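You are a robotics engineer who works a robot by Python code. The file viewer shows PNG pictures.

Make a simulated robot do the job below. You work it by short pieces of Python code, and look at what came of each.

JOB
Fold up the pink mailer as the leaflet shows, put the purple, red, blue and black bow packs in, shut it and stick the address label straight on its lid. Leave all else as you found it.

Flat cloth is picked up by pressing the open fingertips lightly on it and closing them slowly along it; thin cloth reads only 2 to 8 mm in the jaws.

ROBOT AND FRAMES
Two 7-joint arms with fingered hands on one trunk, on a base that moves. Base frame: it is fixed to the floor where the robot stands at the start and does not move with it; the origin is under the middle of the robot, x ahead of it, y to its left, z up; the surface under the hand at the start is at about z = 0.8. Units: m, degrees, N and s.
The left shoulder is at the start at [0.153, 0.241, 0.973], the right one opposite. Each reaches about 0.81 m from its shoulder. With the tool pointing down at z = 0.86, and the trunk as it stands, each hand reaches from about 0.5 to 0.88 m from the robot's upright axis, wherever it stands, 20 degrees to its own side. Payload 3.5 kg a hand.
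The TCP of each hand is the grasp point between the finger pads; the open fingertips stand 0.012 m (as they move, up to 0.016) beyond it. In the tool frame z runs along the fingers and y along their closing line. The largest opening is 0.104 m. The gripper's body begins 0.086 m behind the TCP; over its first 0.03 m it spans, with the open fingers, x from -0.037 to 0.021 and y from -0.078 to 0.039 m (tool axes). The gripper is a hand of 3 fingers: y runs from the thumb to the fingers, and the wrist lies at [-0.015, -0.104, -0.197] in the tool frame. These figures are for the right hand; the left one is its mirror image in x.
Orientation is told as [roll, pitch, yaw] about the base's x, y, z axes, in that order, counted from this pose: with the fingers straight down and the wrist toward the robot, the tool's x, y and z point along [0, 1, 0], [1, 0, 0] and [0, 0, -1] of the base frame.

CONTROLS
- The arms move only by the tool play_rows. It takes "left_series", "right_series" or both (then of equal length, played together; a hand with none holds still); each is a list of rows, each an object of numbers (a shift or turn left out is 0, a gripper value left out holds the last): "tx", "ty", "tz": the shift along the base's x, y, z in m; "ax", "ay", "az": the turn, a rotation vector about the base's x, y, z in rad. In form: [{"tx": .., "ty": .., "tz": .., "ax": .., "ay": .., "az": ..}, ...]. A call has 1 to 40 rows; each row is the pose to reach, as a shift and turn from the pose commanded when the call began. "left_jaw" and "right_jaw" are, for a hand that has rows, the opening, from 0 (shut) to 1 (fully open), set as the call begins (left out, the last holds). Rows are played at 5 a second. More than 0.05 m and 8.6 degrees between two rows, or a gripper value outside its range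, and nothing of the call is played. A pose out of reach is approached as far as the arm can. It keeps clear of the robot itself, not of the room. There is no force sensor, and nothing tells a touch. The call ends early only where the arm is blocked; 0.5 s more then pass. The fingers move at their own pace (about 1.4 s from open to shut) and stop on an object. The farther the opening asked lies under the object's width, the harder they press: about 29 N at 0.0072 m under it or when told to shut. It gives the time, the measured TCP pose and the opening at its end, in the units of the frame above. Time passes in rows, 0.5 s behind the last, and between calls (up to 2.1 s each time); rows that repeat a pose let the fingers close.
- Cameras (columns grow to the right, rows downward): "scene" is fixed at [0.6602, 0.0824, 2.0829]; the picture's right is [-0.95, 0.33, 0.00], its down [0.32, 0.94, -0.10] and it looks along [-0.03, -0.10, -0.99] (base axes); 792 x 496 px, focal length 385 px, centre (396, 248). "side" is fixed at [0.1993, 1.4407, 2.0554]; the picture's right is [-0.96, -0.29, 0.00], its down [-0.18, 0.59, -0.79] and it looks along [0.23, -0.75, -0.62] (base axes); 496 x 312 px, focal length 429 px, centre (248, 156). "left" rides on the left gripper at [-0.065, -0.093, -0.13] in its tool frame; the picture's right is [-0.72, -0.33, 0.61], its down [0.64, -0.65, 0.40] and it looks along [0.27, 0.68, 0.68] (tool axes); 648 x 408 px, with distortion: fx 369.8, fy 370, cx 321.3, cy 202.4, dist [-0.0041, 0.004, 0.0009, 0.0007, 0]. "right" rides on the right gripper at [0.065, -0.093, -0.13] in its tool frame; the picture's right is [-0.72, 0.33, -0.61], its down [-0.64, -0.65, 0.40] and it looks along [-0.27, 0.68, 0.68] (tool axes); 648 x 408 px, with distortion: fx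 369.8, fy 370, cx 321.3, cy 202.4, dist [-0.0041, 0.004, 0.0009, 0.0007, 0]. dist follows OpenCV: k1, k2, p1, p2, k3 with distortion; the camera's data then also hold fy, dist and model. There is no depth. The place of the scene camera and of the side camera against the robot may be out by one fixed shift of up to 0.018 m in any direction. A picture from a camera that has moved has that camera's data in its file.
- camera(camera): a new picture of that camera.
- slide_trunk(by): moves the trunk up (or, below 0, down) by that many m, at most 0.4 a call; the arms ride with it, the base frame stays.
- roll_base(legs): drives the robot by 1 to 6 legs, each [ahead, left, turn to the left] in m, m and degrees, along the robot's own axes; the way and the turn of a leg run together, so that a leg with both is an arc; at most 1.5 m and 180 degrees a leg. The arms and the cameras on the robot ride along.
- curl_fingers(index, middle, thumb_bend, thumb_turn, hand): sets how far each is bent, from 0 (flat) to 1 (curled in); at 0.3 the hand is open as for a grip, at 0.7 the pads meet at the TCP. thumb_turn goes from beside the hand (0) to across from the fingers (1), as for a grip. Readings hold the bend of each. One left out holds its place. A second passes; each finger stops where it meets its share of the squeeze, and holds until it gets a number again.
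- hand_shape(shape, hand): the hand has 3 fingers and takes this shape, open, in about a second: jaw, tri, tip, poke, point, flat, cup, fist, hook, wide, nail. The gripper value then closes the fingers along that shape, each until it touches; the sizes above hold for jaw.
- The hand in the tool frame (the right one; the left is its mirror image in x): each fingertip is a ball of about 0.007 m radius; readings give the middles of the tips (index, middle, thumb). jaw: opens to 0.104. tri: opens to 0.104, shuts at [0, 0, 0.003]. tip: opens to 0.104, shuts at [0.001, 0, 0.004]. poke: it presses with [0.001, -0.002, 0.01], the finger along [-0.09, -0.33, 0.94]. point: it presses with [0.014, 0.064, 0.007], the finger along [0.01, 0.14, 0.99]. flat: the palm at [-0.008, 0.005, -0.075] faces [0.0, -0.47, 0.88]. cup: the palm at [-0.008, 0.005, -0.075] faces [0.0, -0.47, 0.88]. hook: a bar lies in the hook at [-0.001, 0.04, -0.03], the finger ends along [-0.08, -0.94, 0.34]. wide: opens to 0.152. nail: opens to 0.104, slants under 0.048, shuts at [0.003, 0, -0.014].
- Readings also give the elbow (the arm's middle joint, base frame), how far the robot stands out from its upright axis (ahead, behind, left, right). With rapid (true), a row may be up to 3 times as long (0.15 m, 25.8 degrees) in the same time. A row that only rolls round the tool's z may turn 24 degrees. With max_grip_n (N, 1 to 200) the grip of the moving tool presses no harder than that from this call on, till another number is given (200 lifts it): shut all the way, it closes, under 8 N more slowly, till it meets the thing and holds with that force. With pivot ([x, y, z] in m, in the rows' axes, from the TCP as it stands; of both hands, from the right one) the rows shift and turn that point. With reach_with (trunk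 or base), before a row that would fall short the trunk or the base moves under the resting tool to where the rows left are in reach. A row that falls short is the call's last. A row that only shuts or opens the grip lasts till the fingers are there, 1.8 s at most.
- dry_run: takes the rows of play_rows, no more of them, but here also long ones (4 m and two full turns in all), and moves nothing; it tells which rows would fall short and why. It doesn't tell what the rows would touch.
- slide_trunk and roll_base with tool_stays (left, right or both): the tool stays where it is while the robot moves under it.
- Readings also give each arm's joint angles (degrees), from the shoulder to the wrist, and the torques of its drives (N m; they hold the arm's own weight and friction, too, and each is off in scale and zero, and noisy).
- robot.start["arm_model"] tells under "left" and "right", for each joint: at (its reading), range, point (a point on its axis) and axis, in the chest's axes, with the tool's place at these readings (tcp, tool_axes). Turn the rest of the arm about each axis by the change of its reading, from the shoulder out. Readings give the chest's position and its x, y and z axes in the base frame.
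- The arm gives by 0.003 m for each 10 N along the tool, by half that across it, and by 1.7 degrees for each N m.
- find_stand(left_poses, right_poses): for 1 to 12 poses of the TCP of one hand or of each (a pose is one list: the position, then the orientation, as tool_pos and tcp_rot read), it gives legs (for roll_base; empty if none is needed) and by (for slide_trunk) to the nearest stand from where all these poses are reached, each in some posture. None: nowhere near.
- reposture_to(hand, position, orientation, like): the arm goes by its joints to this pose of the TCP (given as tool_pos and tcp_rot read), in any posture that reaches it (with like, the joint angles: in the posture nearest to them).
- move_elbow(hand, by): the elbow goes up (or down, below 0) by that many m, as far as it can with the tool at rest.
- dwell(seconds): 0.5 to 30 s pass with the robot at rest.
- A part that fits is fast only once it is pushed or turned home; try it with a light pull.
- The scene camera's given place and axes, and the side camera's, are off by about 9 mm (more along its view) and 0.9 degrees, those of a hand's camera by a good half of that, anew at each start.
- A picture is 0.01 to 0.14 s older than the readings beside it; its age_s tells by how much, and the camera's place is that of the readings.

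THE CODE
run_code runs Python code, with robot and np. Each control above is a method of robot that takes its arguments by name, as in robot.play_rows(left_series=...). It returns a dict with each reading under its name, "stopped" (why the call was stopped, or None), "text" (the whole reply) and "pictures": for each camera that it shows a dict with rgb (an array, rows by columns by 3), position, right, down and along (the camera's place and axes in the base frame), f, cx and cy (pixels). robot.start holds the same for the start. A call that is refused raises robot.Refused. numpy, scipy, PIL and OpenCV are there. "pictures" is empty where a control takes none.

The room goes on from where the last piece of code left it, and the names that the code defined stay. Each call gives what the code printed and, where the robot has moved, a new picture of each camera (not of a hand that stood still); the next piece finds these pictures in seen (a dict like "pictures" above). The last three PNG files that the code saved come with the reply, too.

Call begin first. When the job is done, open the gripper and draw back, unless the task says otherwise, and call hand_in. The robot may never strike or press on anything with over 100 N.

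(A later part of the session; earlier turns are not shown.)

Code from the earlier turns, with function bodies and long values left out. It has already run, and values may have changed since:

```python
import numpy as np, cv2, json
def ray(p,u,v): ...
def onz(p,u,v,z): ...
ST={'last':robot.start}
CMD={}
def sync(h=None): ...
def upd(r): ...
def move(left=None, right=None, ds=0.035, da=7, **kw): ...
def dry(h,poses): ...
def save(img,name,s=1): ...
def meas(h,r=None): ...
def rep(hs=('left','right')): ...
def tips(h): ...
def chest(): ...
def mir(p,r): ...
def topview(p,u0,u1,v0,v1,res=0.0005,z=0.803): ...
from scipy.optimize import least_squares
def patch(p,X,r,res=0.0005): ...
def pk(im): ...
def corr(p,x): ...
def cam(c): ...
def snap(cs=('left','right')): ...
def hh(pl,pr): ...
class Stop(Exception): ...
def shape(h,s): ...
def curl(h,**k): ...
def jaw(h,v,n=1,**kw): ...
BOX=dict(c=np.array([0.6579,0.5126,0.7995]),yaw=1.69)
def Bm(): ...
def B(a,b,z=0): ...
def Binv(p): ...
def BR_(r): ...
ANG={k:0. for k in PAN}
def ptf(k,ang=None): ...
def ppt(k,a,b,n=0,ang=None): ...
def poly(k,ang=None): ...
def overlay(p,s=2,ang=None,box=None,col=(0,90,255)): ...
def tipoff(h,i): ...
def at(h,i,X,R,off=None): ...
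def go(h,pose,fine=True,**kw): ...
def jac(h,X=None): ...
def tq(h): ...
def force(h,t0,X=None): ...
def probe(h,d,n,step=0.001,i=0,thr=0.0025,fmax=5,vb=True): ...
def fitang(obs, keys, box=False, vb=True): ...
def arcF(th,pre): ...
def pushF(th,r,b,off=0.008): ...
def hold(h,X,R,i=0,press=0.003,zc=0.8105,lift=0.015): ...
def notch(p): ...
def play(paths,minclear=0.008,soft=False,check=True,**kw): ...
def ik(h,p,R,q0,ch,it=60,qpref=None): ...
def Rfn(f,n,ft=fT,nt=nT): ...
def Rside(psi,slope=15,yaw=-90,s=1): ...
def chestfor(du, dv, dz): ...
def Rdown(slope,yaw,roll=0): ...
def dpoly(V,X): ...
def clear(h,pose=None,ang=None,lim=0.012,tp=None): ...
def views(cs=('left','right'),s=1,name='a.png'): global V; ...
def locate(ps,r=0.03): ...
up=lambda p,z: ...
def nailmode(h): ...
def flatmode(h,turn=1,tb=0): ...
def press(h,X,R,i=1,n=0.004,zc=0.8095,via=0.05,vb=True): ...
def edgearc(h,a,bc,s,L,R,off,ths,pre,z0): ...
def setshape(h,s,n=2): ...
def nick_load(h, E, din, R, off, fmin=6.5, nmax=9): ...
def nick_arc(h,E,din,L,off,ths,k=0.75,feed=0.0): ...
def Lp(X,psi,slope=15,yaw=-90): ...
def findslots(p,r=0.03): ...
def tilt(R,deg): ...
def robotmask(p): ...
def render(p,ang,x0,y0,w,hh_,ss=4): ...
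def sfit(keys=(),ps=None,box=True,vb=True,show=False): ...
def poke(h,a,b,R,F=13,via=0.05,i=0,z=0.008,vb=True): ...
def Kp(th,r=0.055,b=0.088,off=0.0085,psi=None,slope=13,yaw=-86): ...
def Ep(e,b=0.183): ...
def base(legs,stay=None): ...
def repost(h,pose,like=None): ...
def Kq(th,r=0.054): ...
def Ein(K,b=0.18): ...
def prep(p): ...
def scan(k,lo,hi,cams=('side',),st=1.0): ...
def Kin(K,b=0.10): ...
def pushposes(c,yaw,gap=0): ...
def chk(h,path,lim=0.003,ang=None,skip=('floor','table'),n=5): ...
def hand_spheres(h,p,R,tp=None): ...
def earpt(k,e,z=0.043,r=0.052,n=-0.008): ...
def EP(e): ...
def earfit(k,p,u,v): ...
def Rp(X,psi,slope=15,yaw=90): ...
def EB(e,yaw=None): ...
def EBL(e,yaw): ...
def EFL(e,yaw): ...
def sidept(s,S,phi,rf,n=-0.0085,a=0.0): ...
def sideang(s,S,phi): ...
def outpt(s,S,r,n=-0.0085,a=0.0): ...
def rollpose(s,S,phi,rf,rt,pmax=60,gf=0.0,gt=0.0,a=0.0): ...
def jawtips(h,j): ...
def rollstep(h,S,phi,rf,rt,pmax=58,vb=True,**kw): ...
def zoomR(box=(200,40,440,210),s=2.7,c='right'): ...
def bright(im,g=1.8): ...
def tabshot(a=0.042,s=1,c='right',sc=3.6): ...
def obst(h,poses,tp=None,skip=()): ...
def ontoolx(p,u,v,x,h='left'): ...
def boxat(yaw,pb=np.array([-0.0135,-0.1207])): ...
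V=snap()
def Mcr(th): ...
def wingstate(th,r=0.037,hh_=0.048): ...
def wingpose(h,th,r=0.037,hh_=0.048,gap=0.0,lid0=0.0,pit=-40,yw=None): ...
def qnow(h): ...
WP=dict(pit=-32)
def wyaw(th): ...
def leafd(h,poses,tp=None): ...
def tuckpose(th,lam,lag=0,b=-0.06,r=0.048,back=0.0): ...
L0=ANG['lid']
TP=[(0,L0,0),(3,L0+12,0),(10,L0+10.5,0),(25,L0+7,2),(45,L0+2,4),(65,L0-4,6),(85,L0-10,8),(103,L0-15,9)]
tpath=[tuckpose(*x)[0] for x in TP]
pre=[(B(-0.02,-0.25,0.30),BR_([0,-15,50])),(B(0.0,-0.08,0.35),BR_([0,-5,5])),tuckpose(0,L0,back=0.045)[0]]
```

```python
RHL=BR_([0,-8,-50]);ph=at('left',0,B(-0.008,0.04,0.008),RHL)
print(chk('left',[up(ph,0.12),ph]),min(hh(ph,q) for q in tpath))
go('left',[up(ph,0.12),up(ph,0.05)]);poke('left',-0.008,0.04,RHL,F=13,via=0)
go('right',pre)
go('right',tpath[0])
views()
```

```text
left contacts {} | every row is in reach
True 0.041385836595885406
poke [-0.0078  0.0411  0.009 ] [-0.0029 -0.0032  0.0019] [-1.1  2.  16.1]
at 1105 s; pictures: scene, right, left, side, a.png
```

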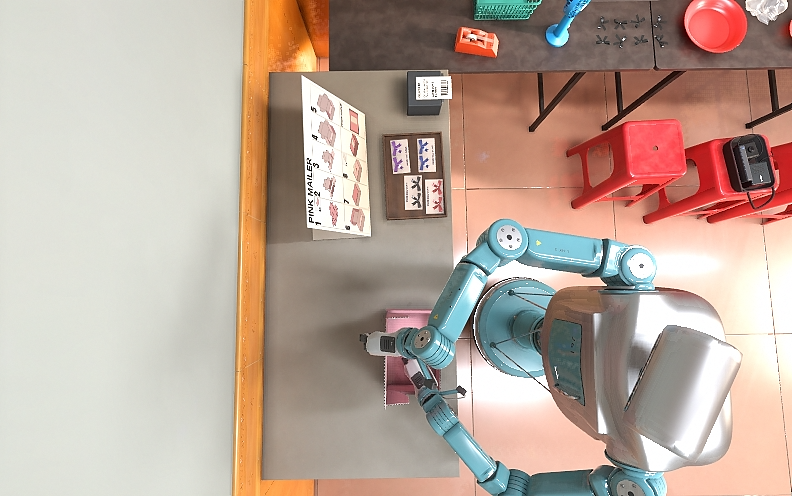

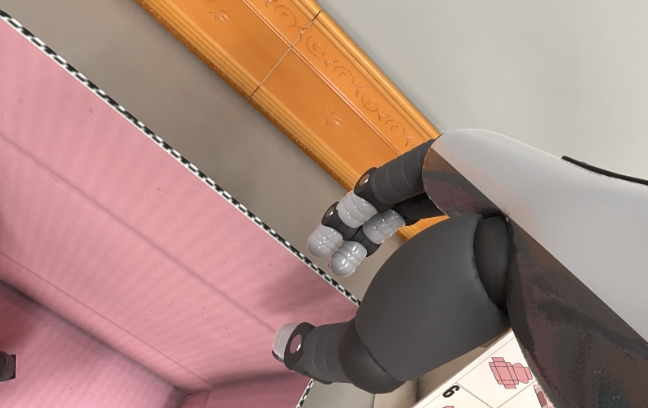

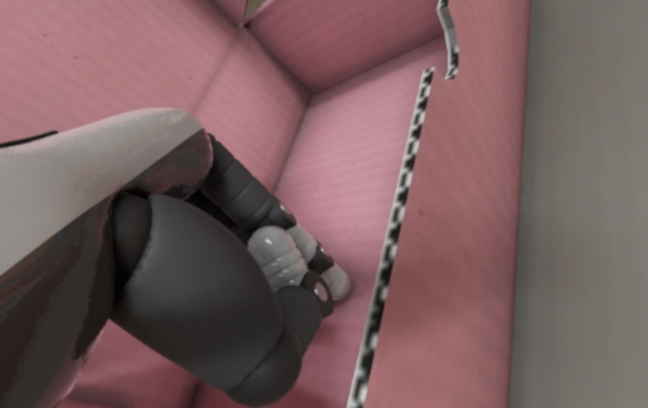

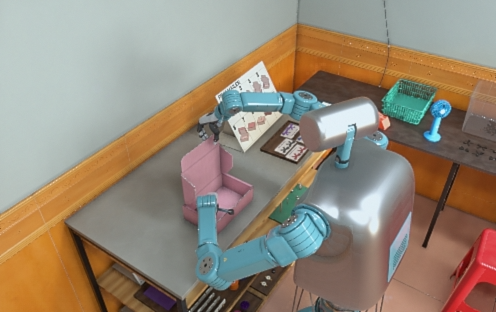

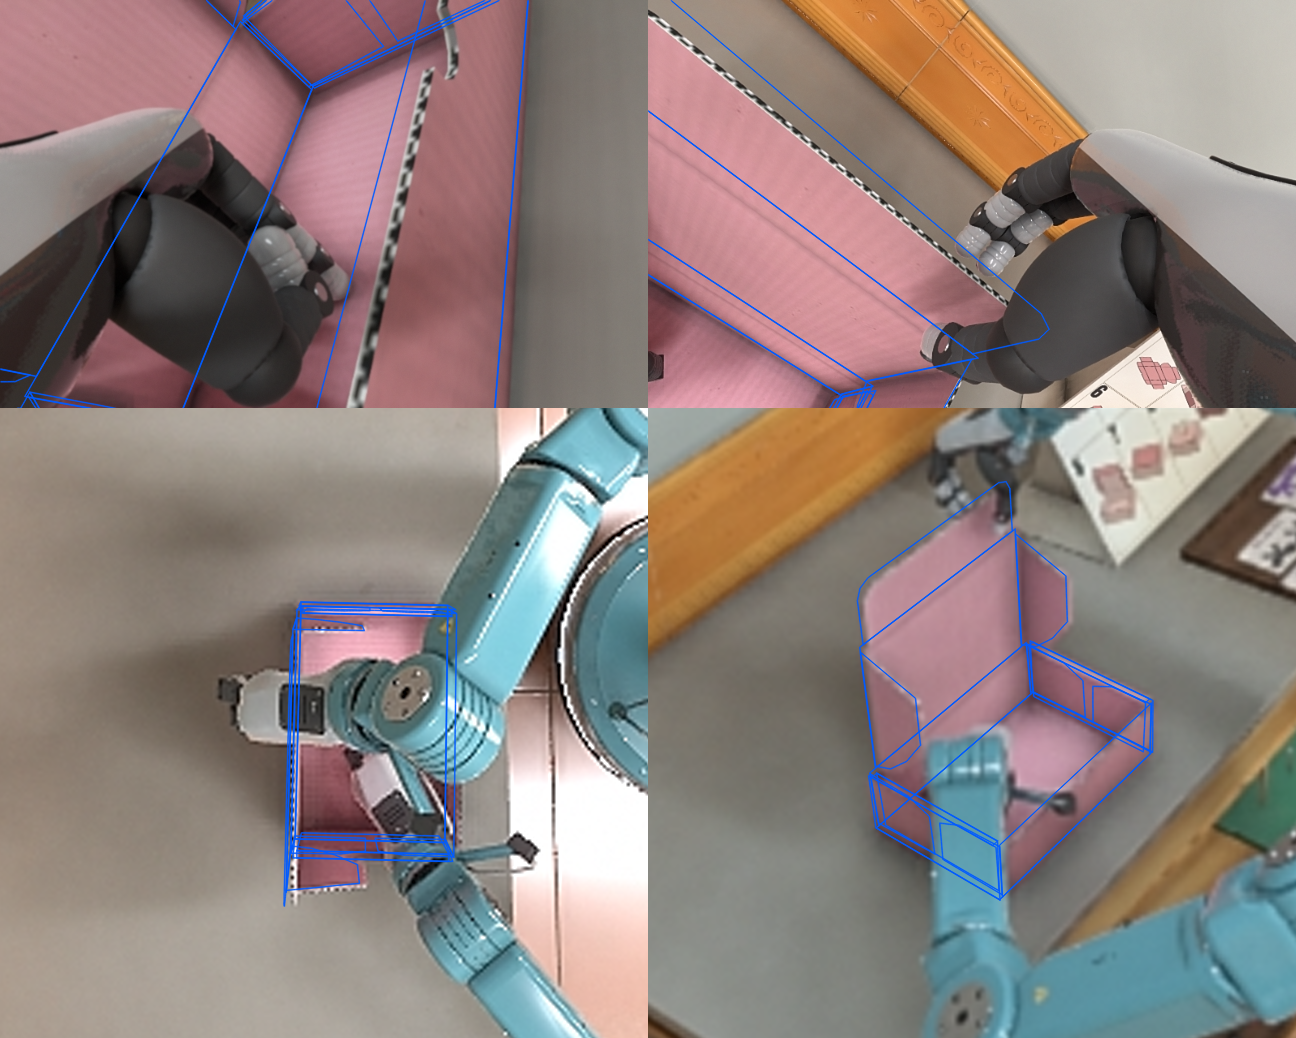

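```python
save(V['right']['rgb'],'b.png',2)
p=V['right'];ps_=V['scene']
def planeint(p,u,v,a=None):
    o,d=ray(p,u,v);o=Binv(o);d=Bm().T@d;return o+d*(a-o[0])/d[0]
for a in (0.082,0.078,0.074,0.070):
    print(a,[planeint(p,u,v,a).round(4)[1:] for u,v in [(3,11),(200,171),(350,298)]])
# scene: x of the tuck edge
im=ps_['rgb'].astype(float)
for v in (358,366,374,382,390,398):
    row=im[v-3:v+4,378:394].mean(0);print(v,(row[:,0]-row[:,1]).round().astype(int))
for z in (0.29,0.295): print([Binv(onz(ps_,u,375,0.8015+z)).round(4) for u in (385,386,387)])
```

```text
0.082 [array([0.0933, 0.2825]), array([0.0107, 0.2838]), array([-0.0761,  0.2821])]
0.078 [array([0.0897, 0.2878]), array([0.0105, 0.2889]), array([-0.0725,  0.2874])]
0.074 [array([0.086, 0.293]), array([0.0103, 0.2941]), array([-0.069 ,  0.2926])]
0.07 [array([0.0823, 0.2982]), array([0.0102, 0.2993]), array([-0.0655,  0.2979])]
358 [14 15 15 15 14 14 15 23 39 47 49 49 49 49 49 48]
366 [14 15 14 14 14 13 15 25 41 49 51 52 53 53 54 54]
374 [13 13 13 13 13 12 14 25 39 45 46 46 47 47 47 48]
382 [11 11 10 11 10 10 12 21 33 37 37 37 37 38 37 39]
390 [11 10 10 10  9  9 12 15 39 48 52 53 54 54 55 57]
398 [ 8  8  9  9  8  8 13  8 41 49 52 53 54 55 57 59]
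[array([0.074 , 0.0222, 0.29  ]), array([0.0715, 0.0222, 0.29  ]), array([0.0691, 0.0221, 0.29  ])]
[array([0.0739, 0.0211, 0.295 ]), array([0.0714, 0.0211, 0.295 ]), array([0.069, 0.021, 0.295])]
at 1105 s; pictures: b.png
```

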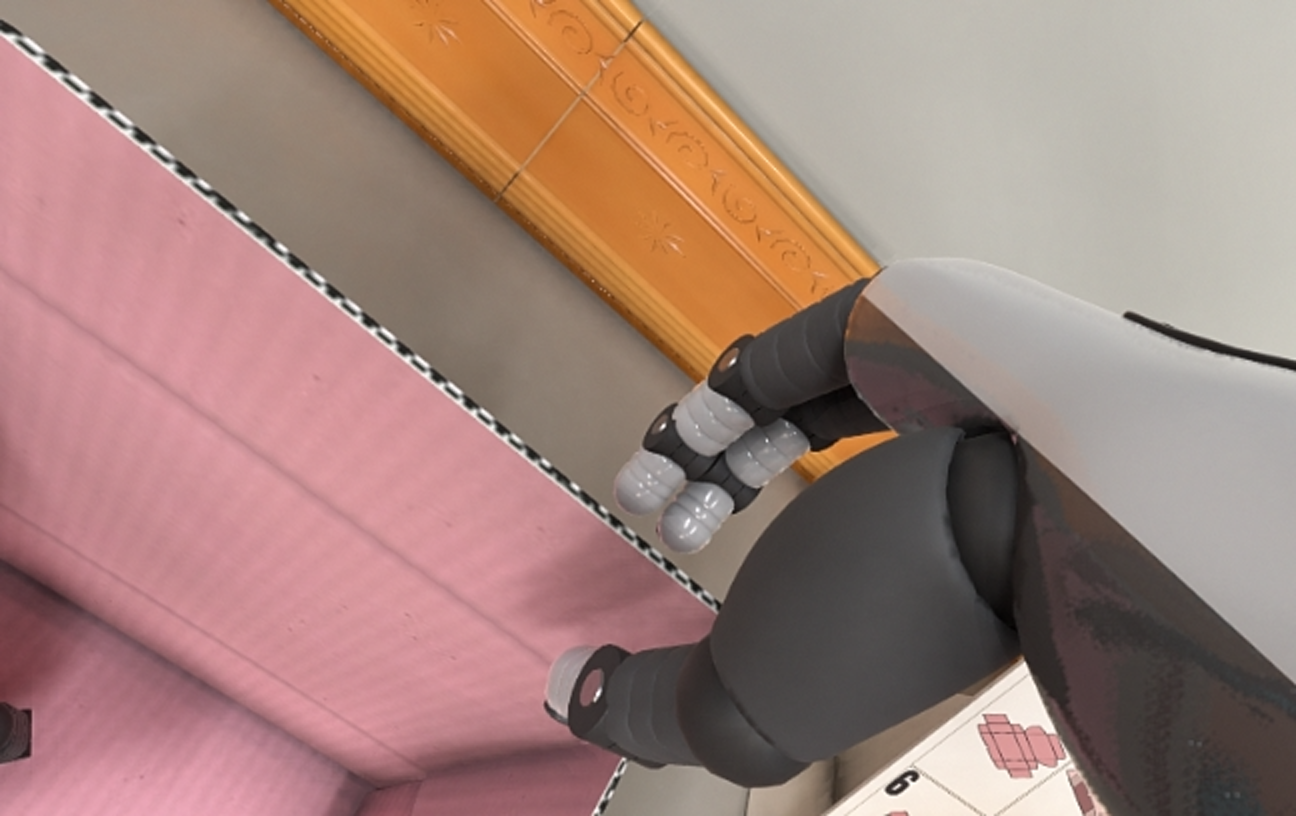

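```python
ANG['lid']=4.2;L0=4.2
TP=np.array([(0,L0,0),(3,L0+11,0),(10,L0+10,0),(25,L0+6.5,2),(45,L0+1.5,4),(65,L0-4,6),(85,L0-10,7),(103,L0-15,8)])
def tk(th): return tuckpose(th,np.interp(th,TP[:,0],TP[:,1]),np.interp(th,TP[:,0],TP[:,2]),r=0.046)
go('right',tk(0)[0])
jaw('right',0.0,max_grip_n=25);r=jaw('right',0.0);print(r['right_fingertips'])
move(right=[tk(3)[0]],ds=0.008)
play({'right':[tk(th)[0] for th in [6,10,14,18,22,26,30,35,40,45]]})
ANG.update(tk(45)[1]);print(ST['last']['right_fingertips'],(meas('right')[0]-CMD['right'][0]).round(4))
views()
```

```text
[[0.0052, 0.005, 0.0045], [-0.0122, 0.0056, 0.0027], [0.0001, -0.0072, 0.0029]]
[[0.0068, 0.0061, 0.0049], [-0.0091, 0.0071, 0.0044], [-0.0001, -0.0045, 0.0027]] [-0.0018 -0.0012  0.007 ]
at 1114 s; pictures: scene, right, side, a.png
```

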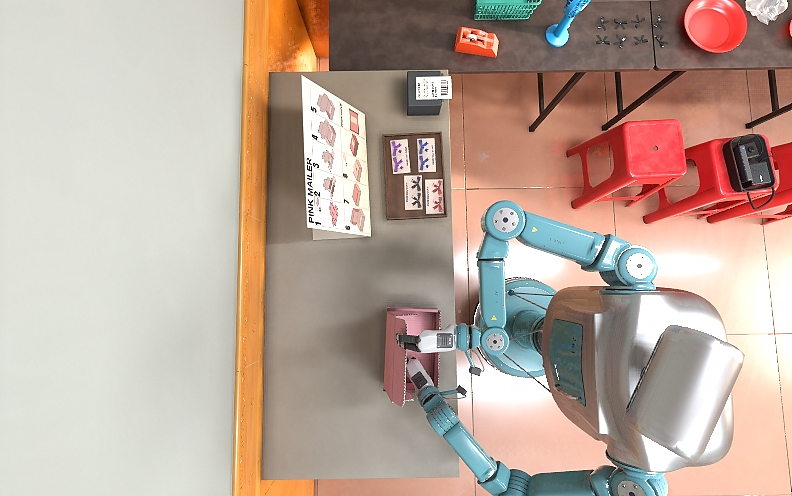

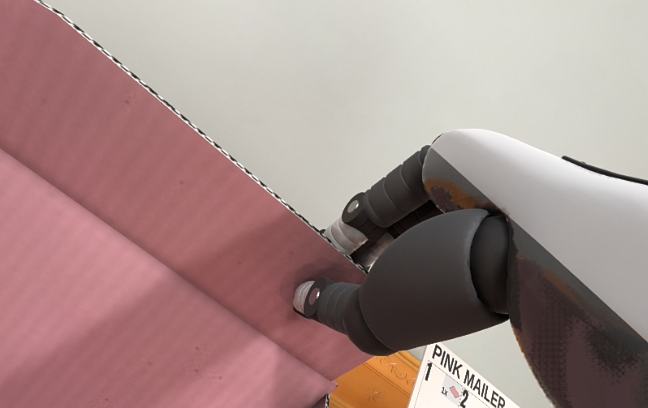

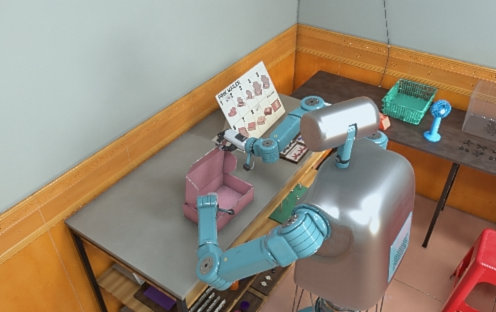

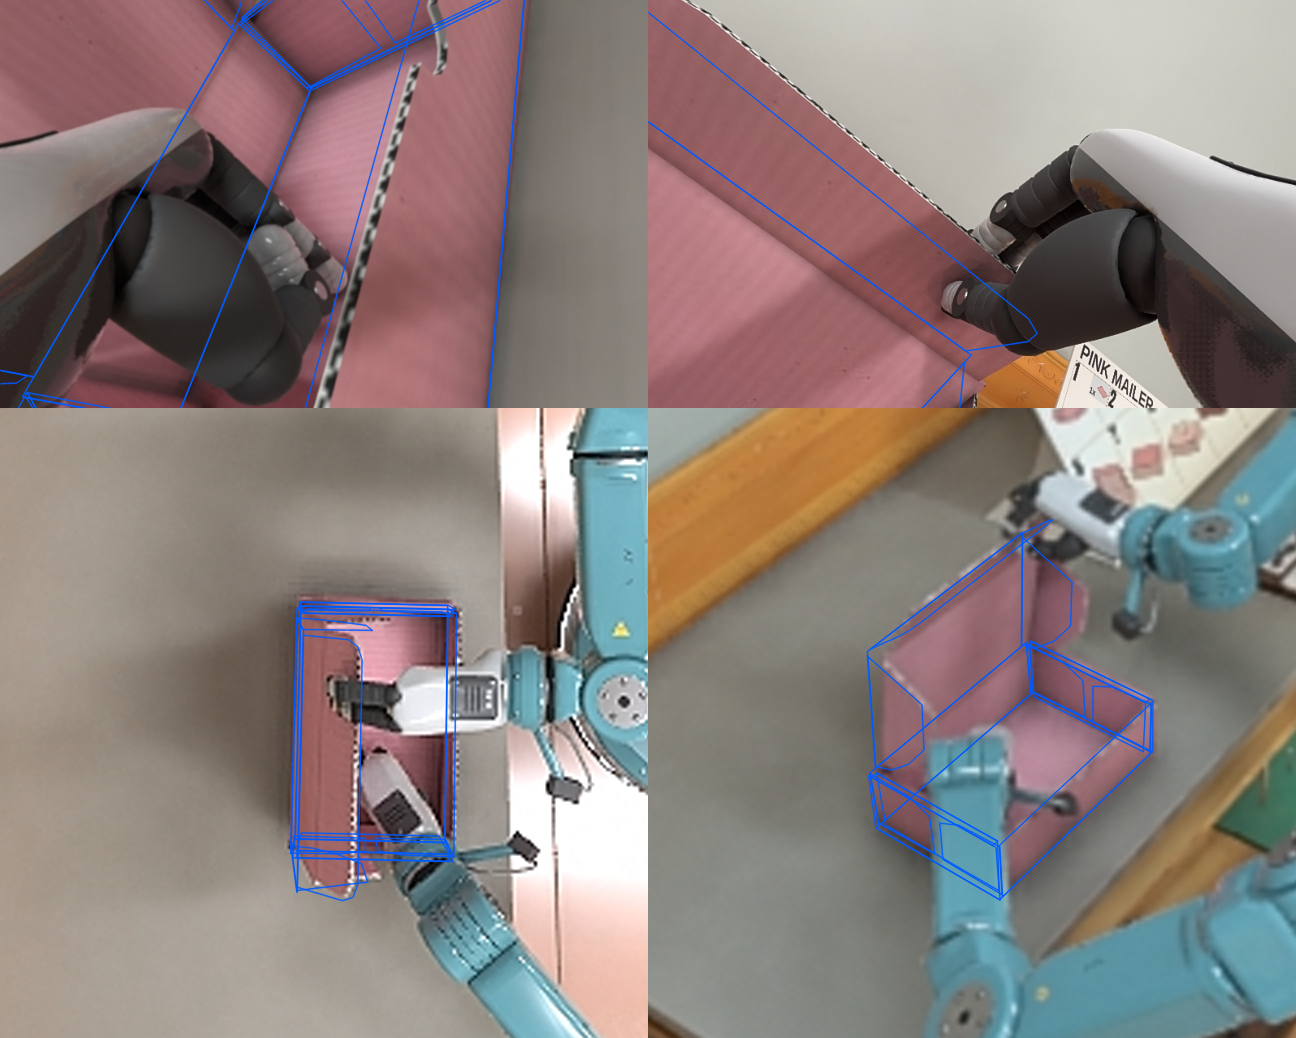

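```python
def fitlines(obs,keys,vb=True):
    # obs: (pic,panel,(a0,b0),(a1,b1),n,[(u,v),...]) : points on a projected line
    def f(x):
        ang=dict(ANG);ang.update(zip(keys,x));r=[]
        for p,k,P0,P1,n,uv in obs:
            X0,X1=ppt(k,*P0,n,ang),ppt(k,*P1,n,ang)
            for u,v in uv:
                o,d=ray(p,u,v);nn=np.cross(X1-X0,d);nn/=np.linalg.norm(nn);r.append((X0-o)@nn*1000)
        return np.array(r)
    s=least_squares(f,[ANG[k] for k in keys]);ANG.update(zip(keys,s.x))
    if vb: print({k:round(ANG[k],1) for k in keys},s.fun.round(1))
p=V['right']
obs=[(p,'tuck',(0.374,-0.1),(0.374,0.1),0,[(60,12),(200,134),(320,232)]),(p,'tuck',(0.306,-0.1),(0.306,0.1),0.0015,[(5,152),(170,267),(325,380)])]
ANG.update(lid=12,tuck=18);fitlines(obs,['lid','tuck'])
t=tips('right');R_,t_=ptf('tuck',None);print([(R_.T@(x-t_)).round(4) for x in t])
save(V['right']['rgb'],'b.png',2);views()
```

```text
{'lid': np.float64(12.5), 'tuck': np.float64(19.0)} [ 0.4 -0.7  0.3  0.4  0.7 -1.1]
[array([ 0.3493, -0.0545, -0.0102]), array([ 0.35  , -0.0704, -0.0109]), array([ 0.3485, -0.0613,  0.0006])]
at 1114 s; pictures: b.png, a.png
```

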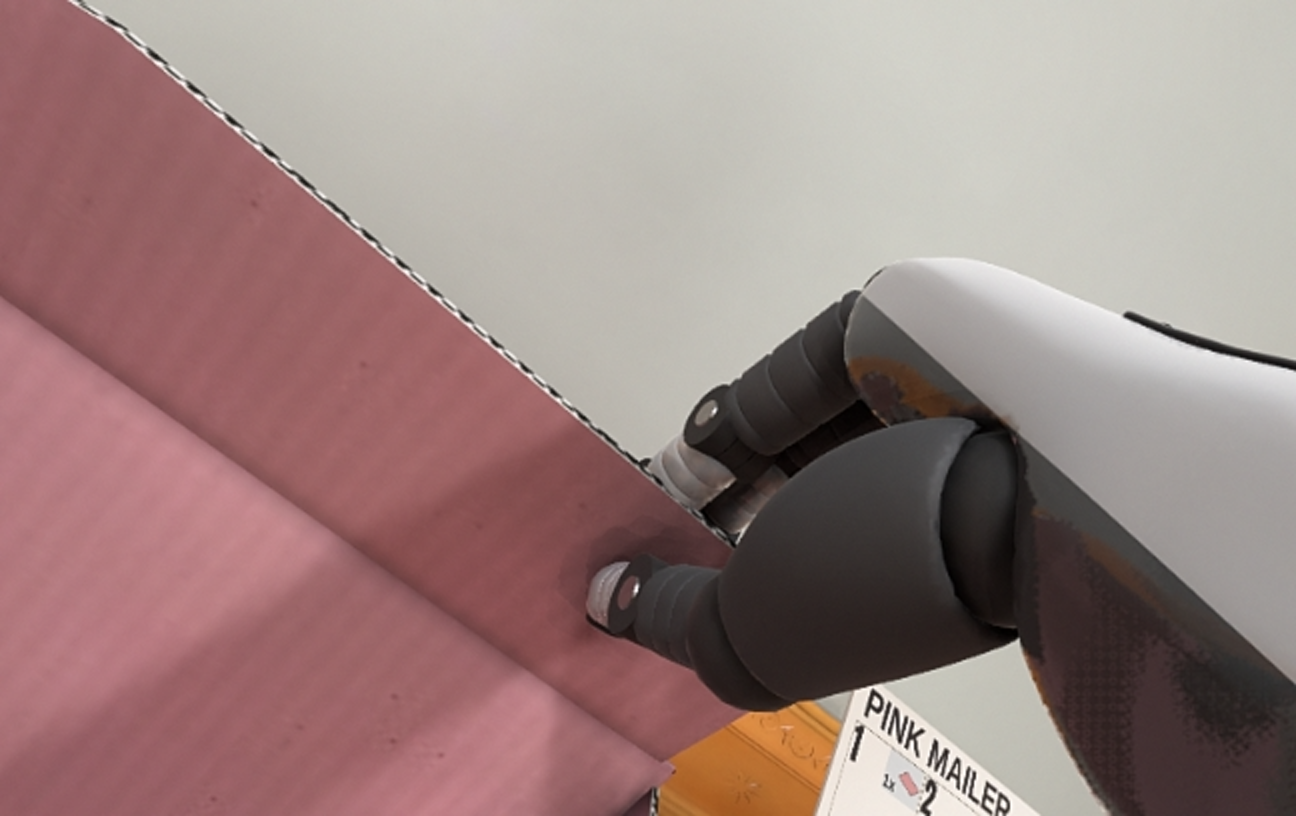

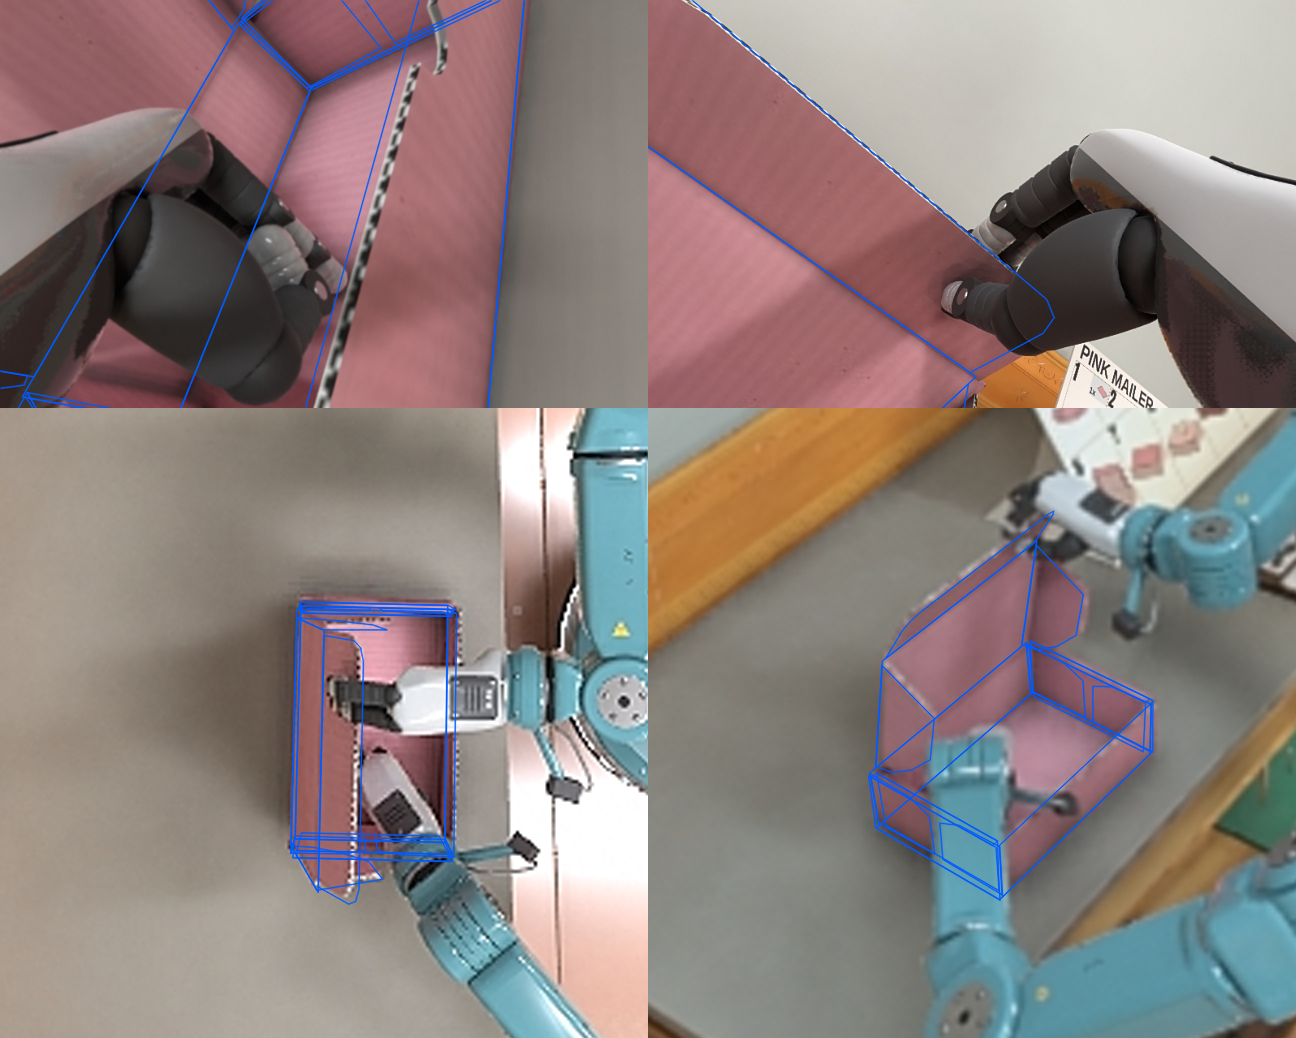

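```python
def tk(th,r=0.043): return tuckpose(th,np.interp(th,TP[:,0],TP[:,1]),np.interp(th,TP[:,0],TP[:,2])+3,r=r)
for th in (50,55,60,65,70):
    move(right=tk(th)[0],ds=0.002)
    print(th,ST['last']['right_fingertips'],(meas('right')[0]-CMD['right'][0]).round(4))
ANG.update(tk(70)[1])
views()
```

```text
50 [[0.0063, 0.0068, 0.0052], [-0.0116, 0.0071, 0.0035], [-0.0004, -0.0042, 0.002]] [-0.0021 -0.0021  0.0085]
55 [[0.0063, 0.0068, 0.0052], [-0.0109, 0.0069, 0.0034], [-0.0004, -0.0042, 0.002]] [-0.0024 -0.0012  0.0106]
60 [[0.0063, 0.0068, 0.0052], [-0.0111, 0.0079, 0.004], [-0.0004, -0.0042, 0.002]] [-0.003  -0.001   0.0111]
65 [[0.0059, 0.0061, 0.005], [-0.0111, 0.007, 0.0034], [-0.0007, -0.0044, 0.0019]] [-0.0026 -0.0008  0.0089]
70 [[0.0059, 0.0061, 0.005], [-0.0111, 0.007, 0.0034], [-0.0007, -0.0044, 0.0019]] [-0.0015 -0.0008  0.0068]
at 1119 s; pictures: scene, right, side, a.png
```

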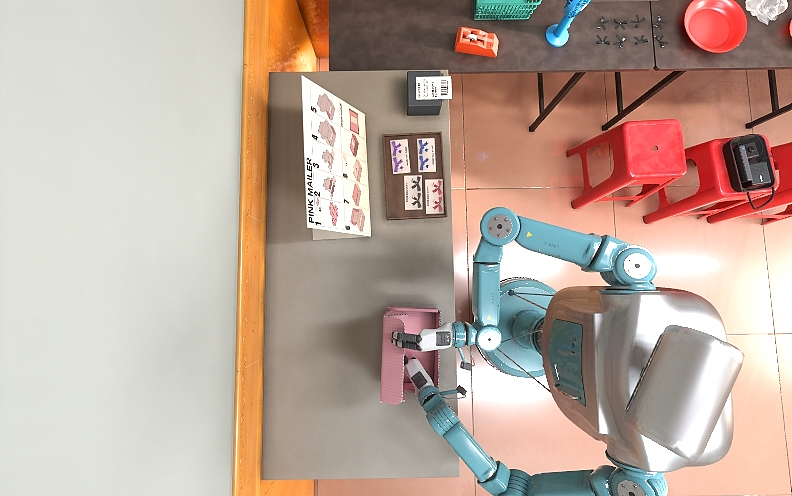

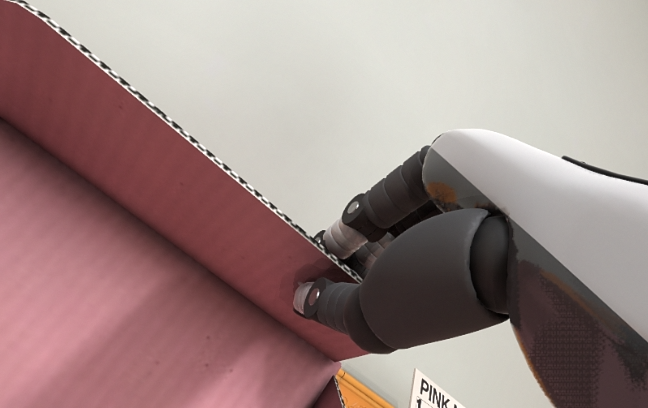

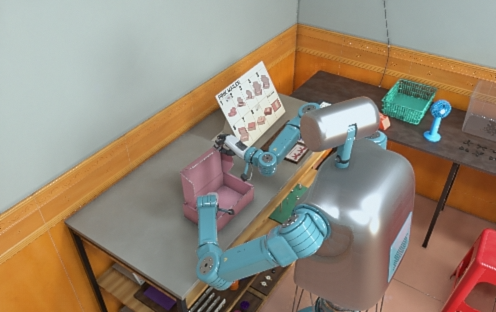

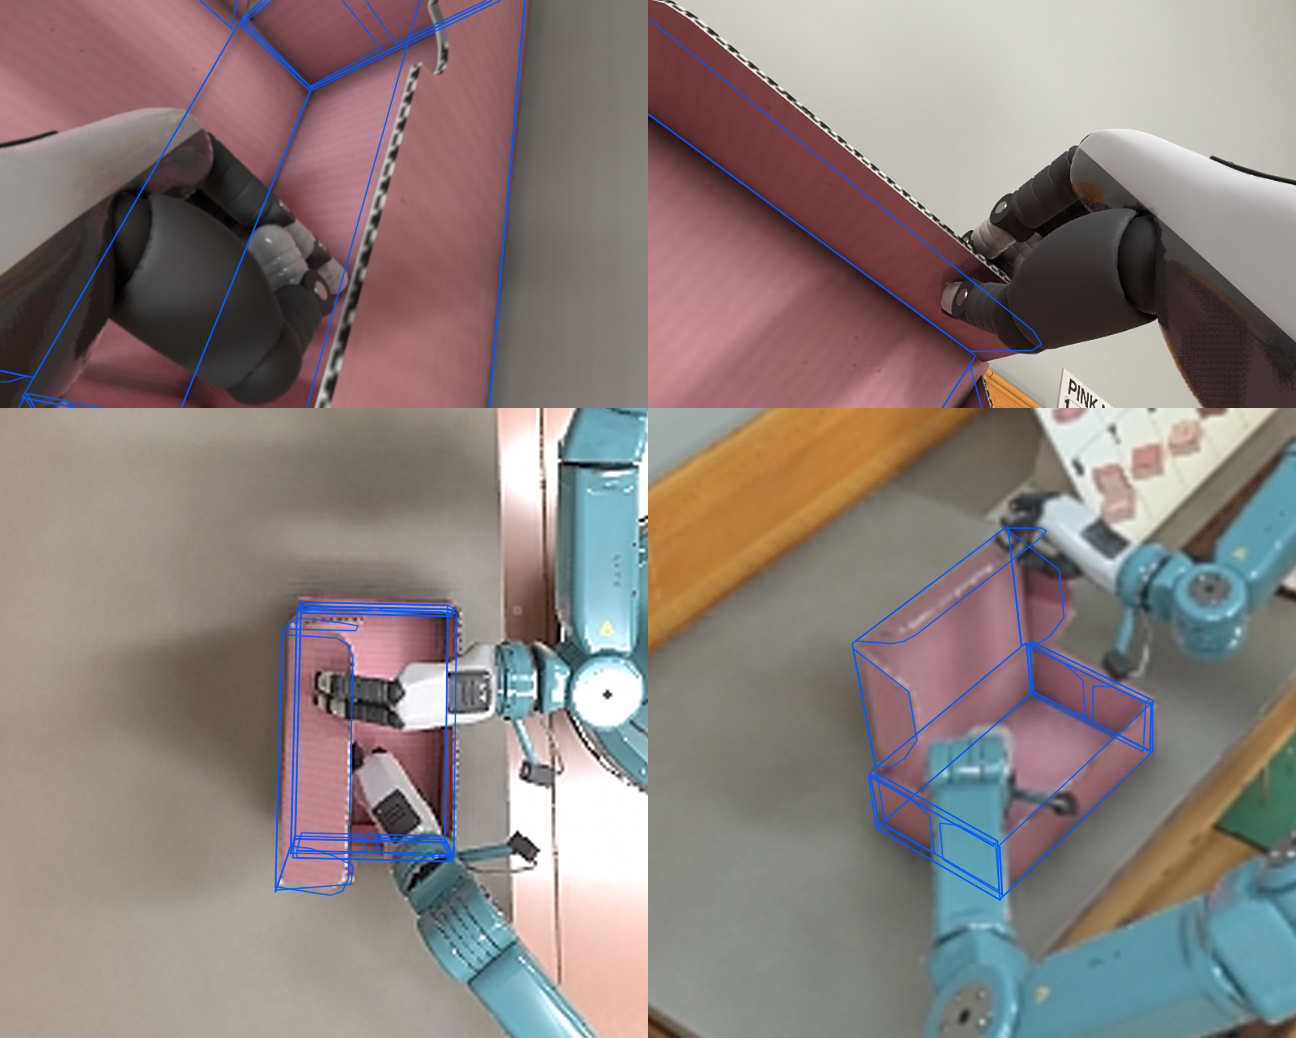

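```python
BOX['c'][1]-=0.005
for th in (78,86,94,103):
    q=tk(th)[0];q=(q[0]+np.array([0,0.005,-0.002]),q[1])
    move(right=q,ds=0.003)
    print(th,ST['last']['right_fingertips'],(meas('right')[0]-CMD['right'][0]).round(4))
ANG.update(tk(100)[1])
views();save(V['right']['rgb'],'b.png',2)
```

```text
78 [[0.0059, 0.0061, 0.005], [-0.0105, 0.0061, 0.0031], [-0.0007, -0.0059, 0.0024]] [-0.0025 -0.0012  0.0059]
86 [[0.0057, 0.0051, 0.0045], [-0.0105, 0.0061, 0.0031], [0.0002, -0.0061, 0.0025]] [ 0.0006 -0.0017  0.0064]
94 [[0.0064, 0.005, 0.004], [-0.0105, 0.0061, 0.0031], [0.0002, -0.0061, 0.0025]] [-0.0003 -0.0017  0.0047]
103 [[0.0064, 0.005, 0.004], [-0.0105, 0.0061, 0.0031], [0.0002, -0.0061, 0.0025]] [-0.0018 -0.0014  0.0045]
at 1123 s; pictures: scene, right, side, a.png, b.png
```

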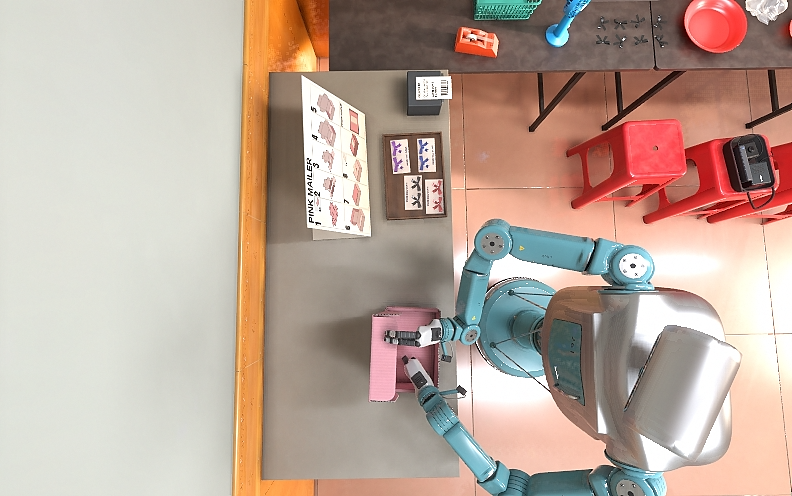

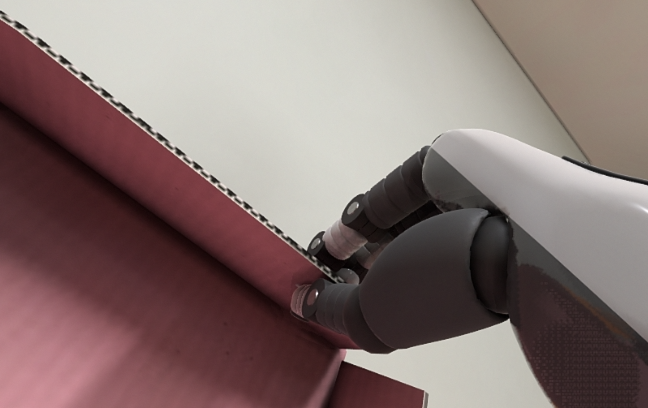

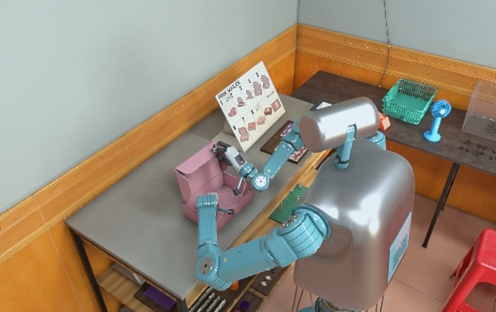

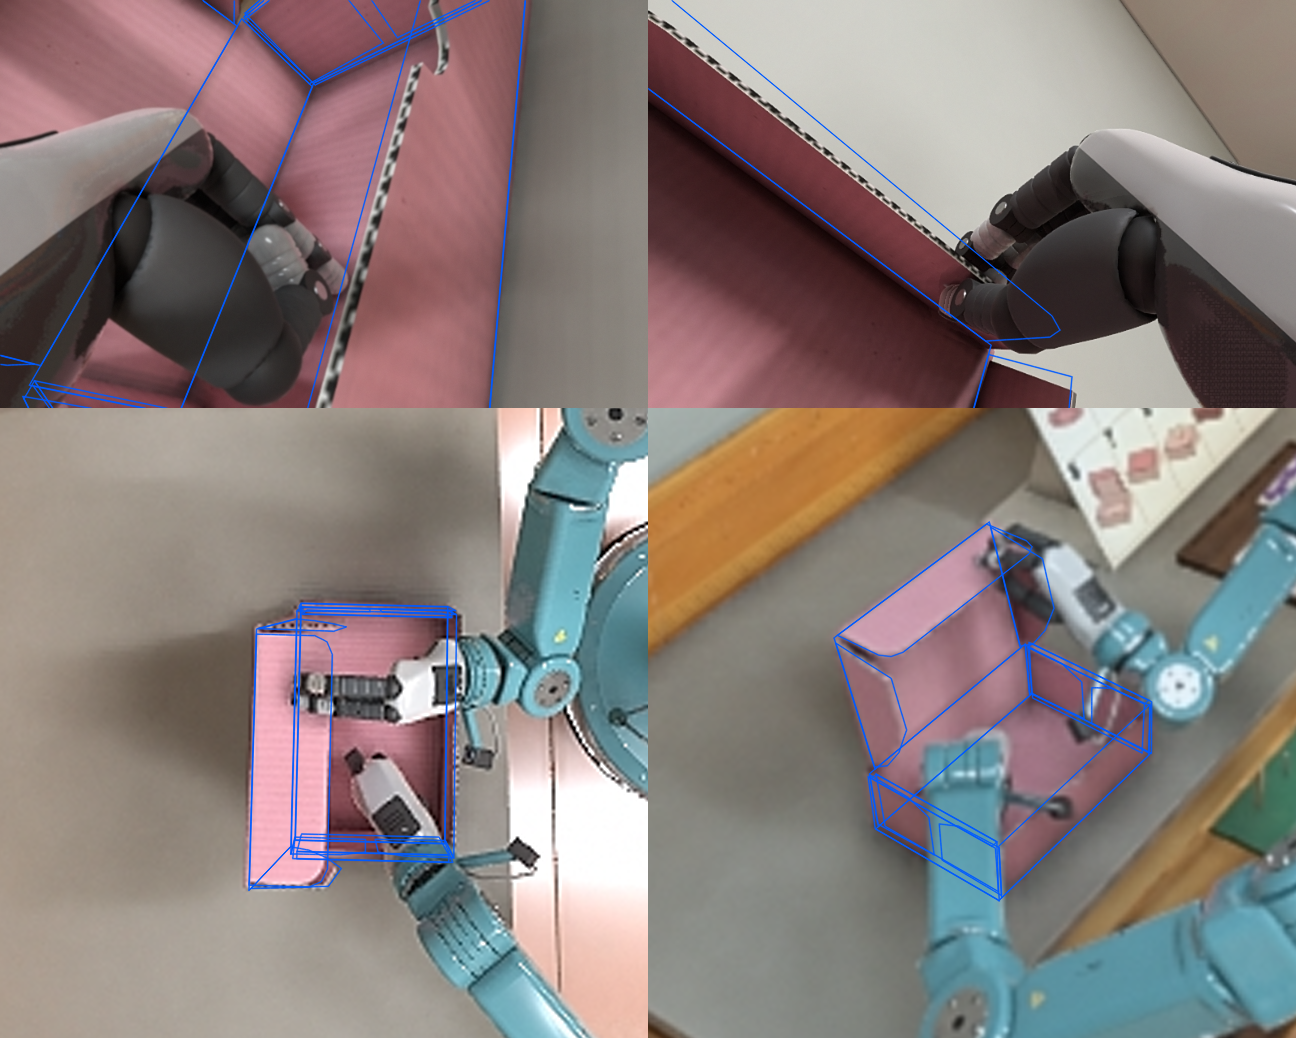

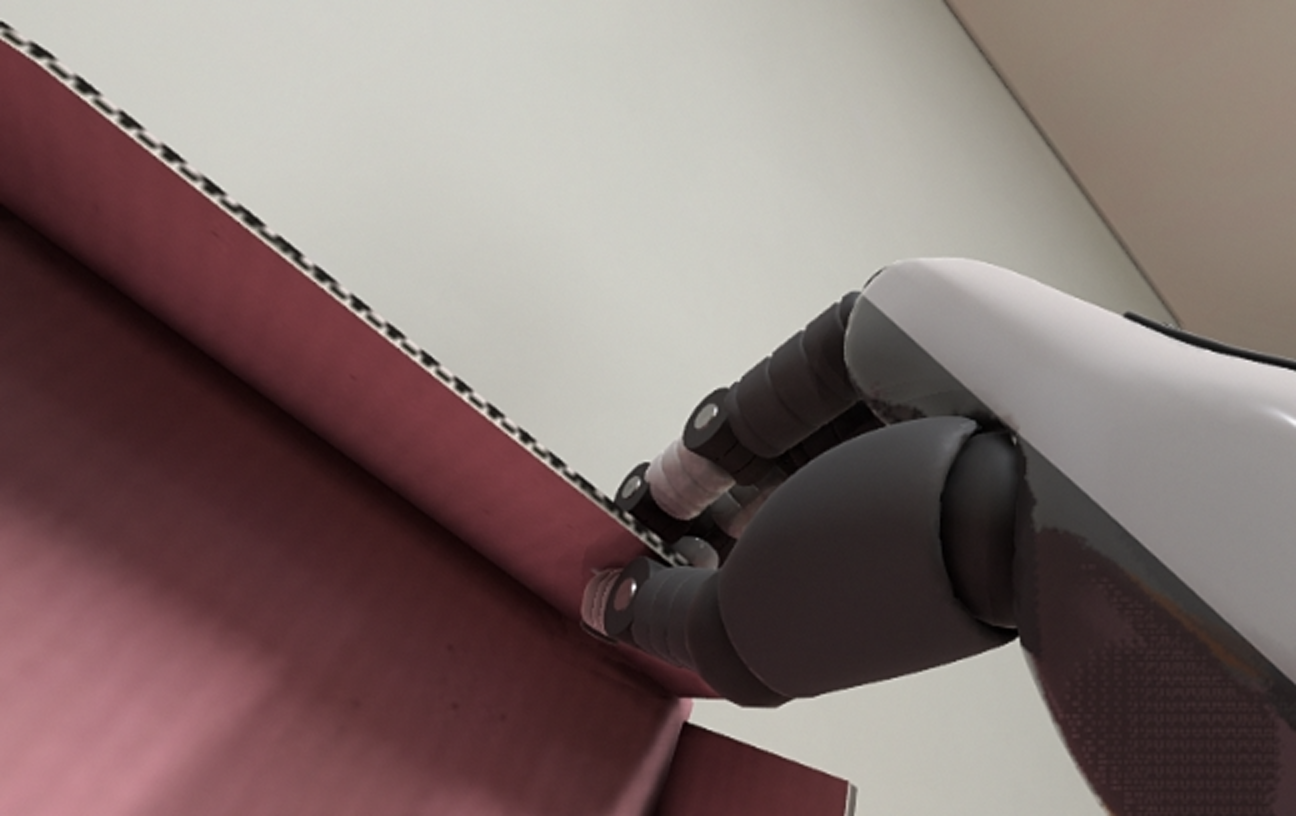

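```python
qs=[tuckpose(th,lam,5,r=0.044)[0] for th,lam in [(95,-8),(85,-4),(75,-1),(68,0)]]
move(right=[(q[0]+np.array([0,0.005,0]),q[1]) for q in qs],ds=0.005)
jaw('right',0.4,max_grip_n=200)
sync('right');p_,R_=CMD['right']
go('right',[(p_-R_[:,2]*0.055,R_),(B(-0.05,-0.2,0.25),BR_([0,-25,20]))])
move(left=up(CMD['left'],0.018),ds=0.005);sync('left')
ANG.update(lid=0,tuck=66)
pathL=[(CMD['left'][0]+Bm()@np.array([-0.02,0,0.1]),None or CMD['left'][1]),(B(-0.08,0.2,0.15),BR_([0,-12,-55]))]
print(chk('left',pathL));go('left',pathL)
sfit(['lid','tuck','wL','wR'])
views()
```

```text
left contacts {} | every row is in reach
True
fit [0.5548 0.4747 0.8015] -1.18 {'lid': np.float64(-3.9), 'tuck': np.float64(67.9), 'wL': np.float64(91.0), 'wR': np.float64(91.4)}
at 1133 s; pictures: scene, right, left, side, a.png
```

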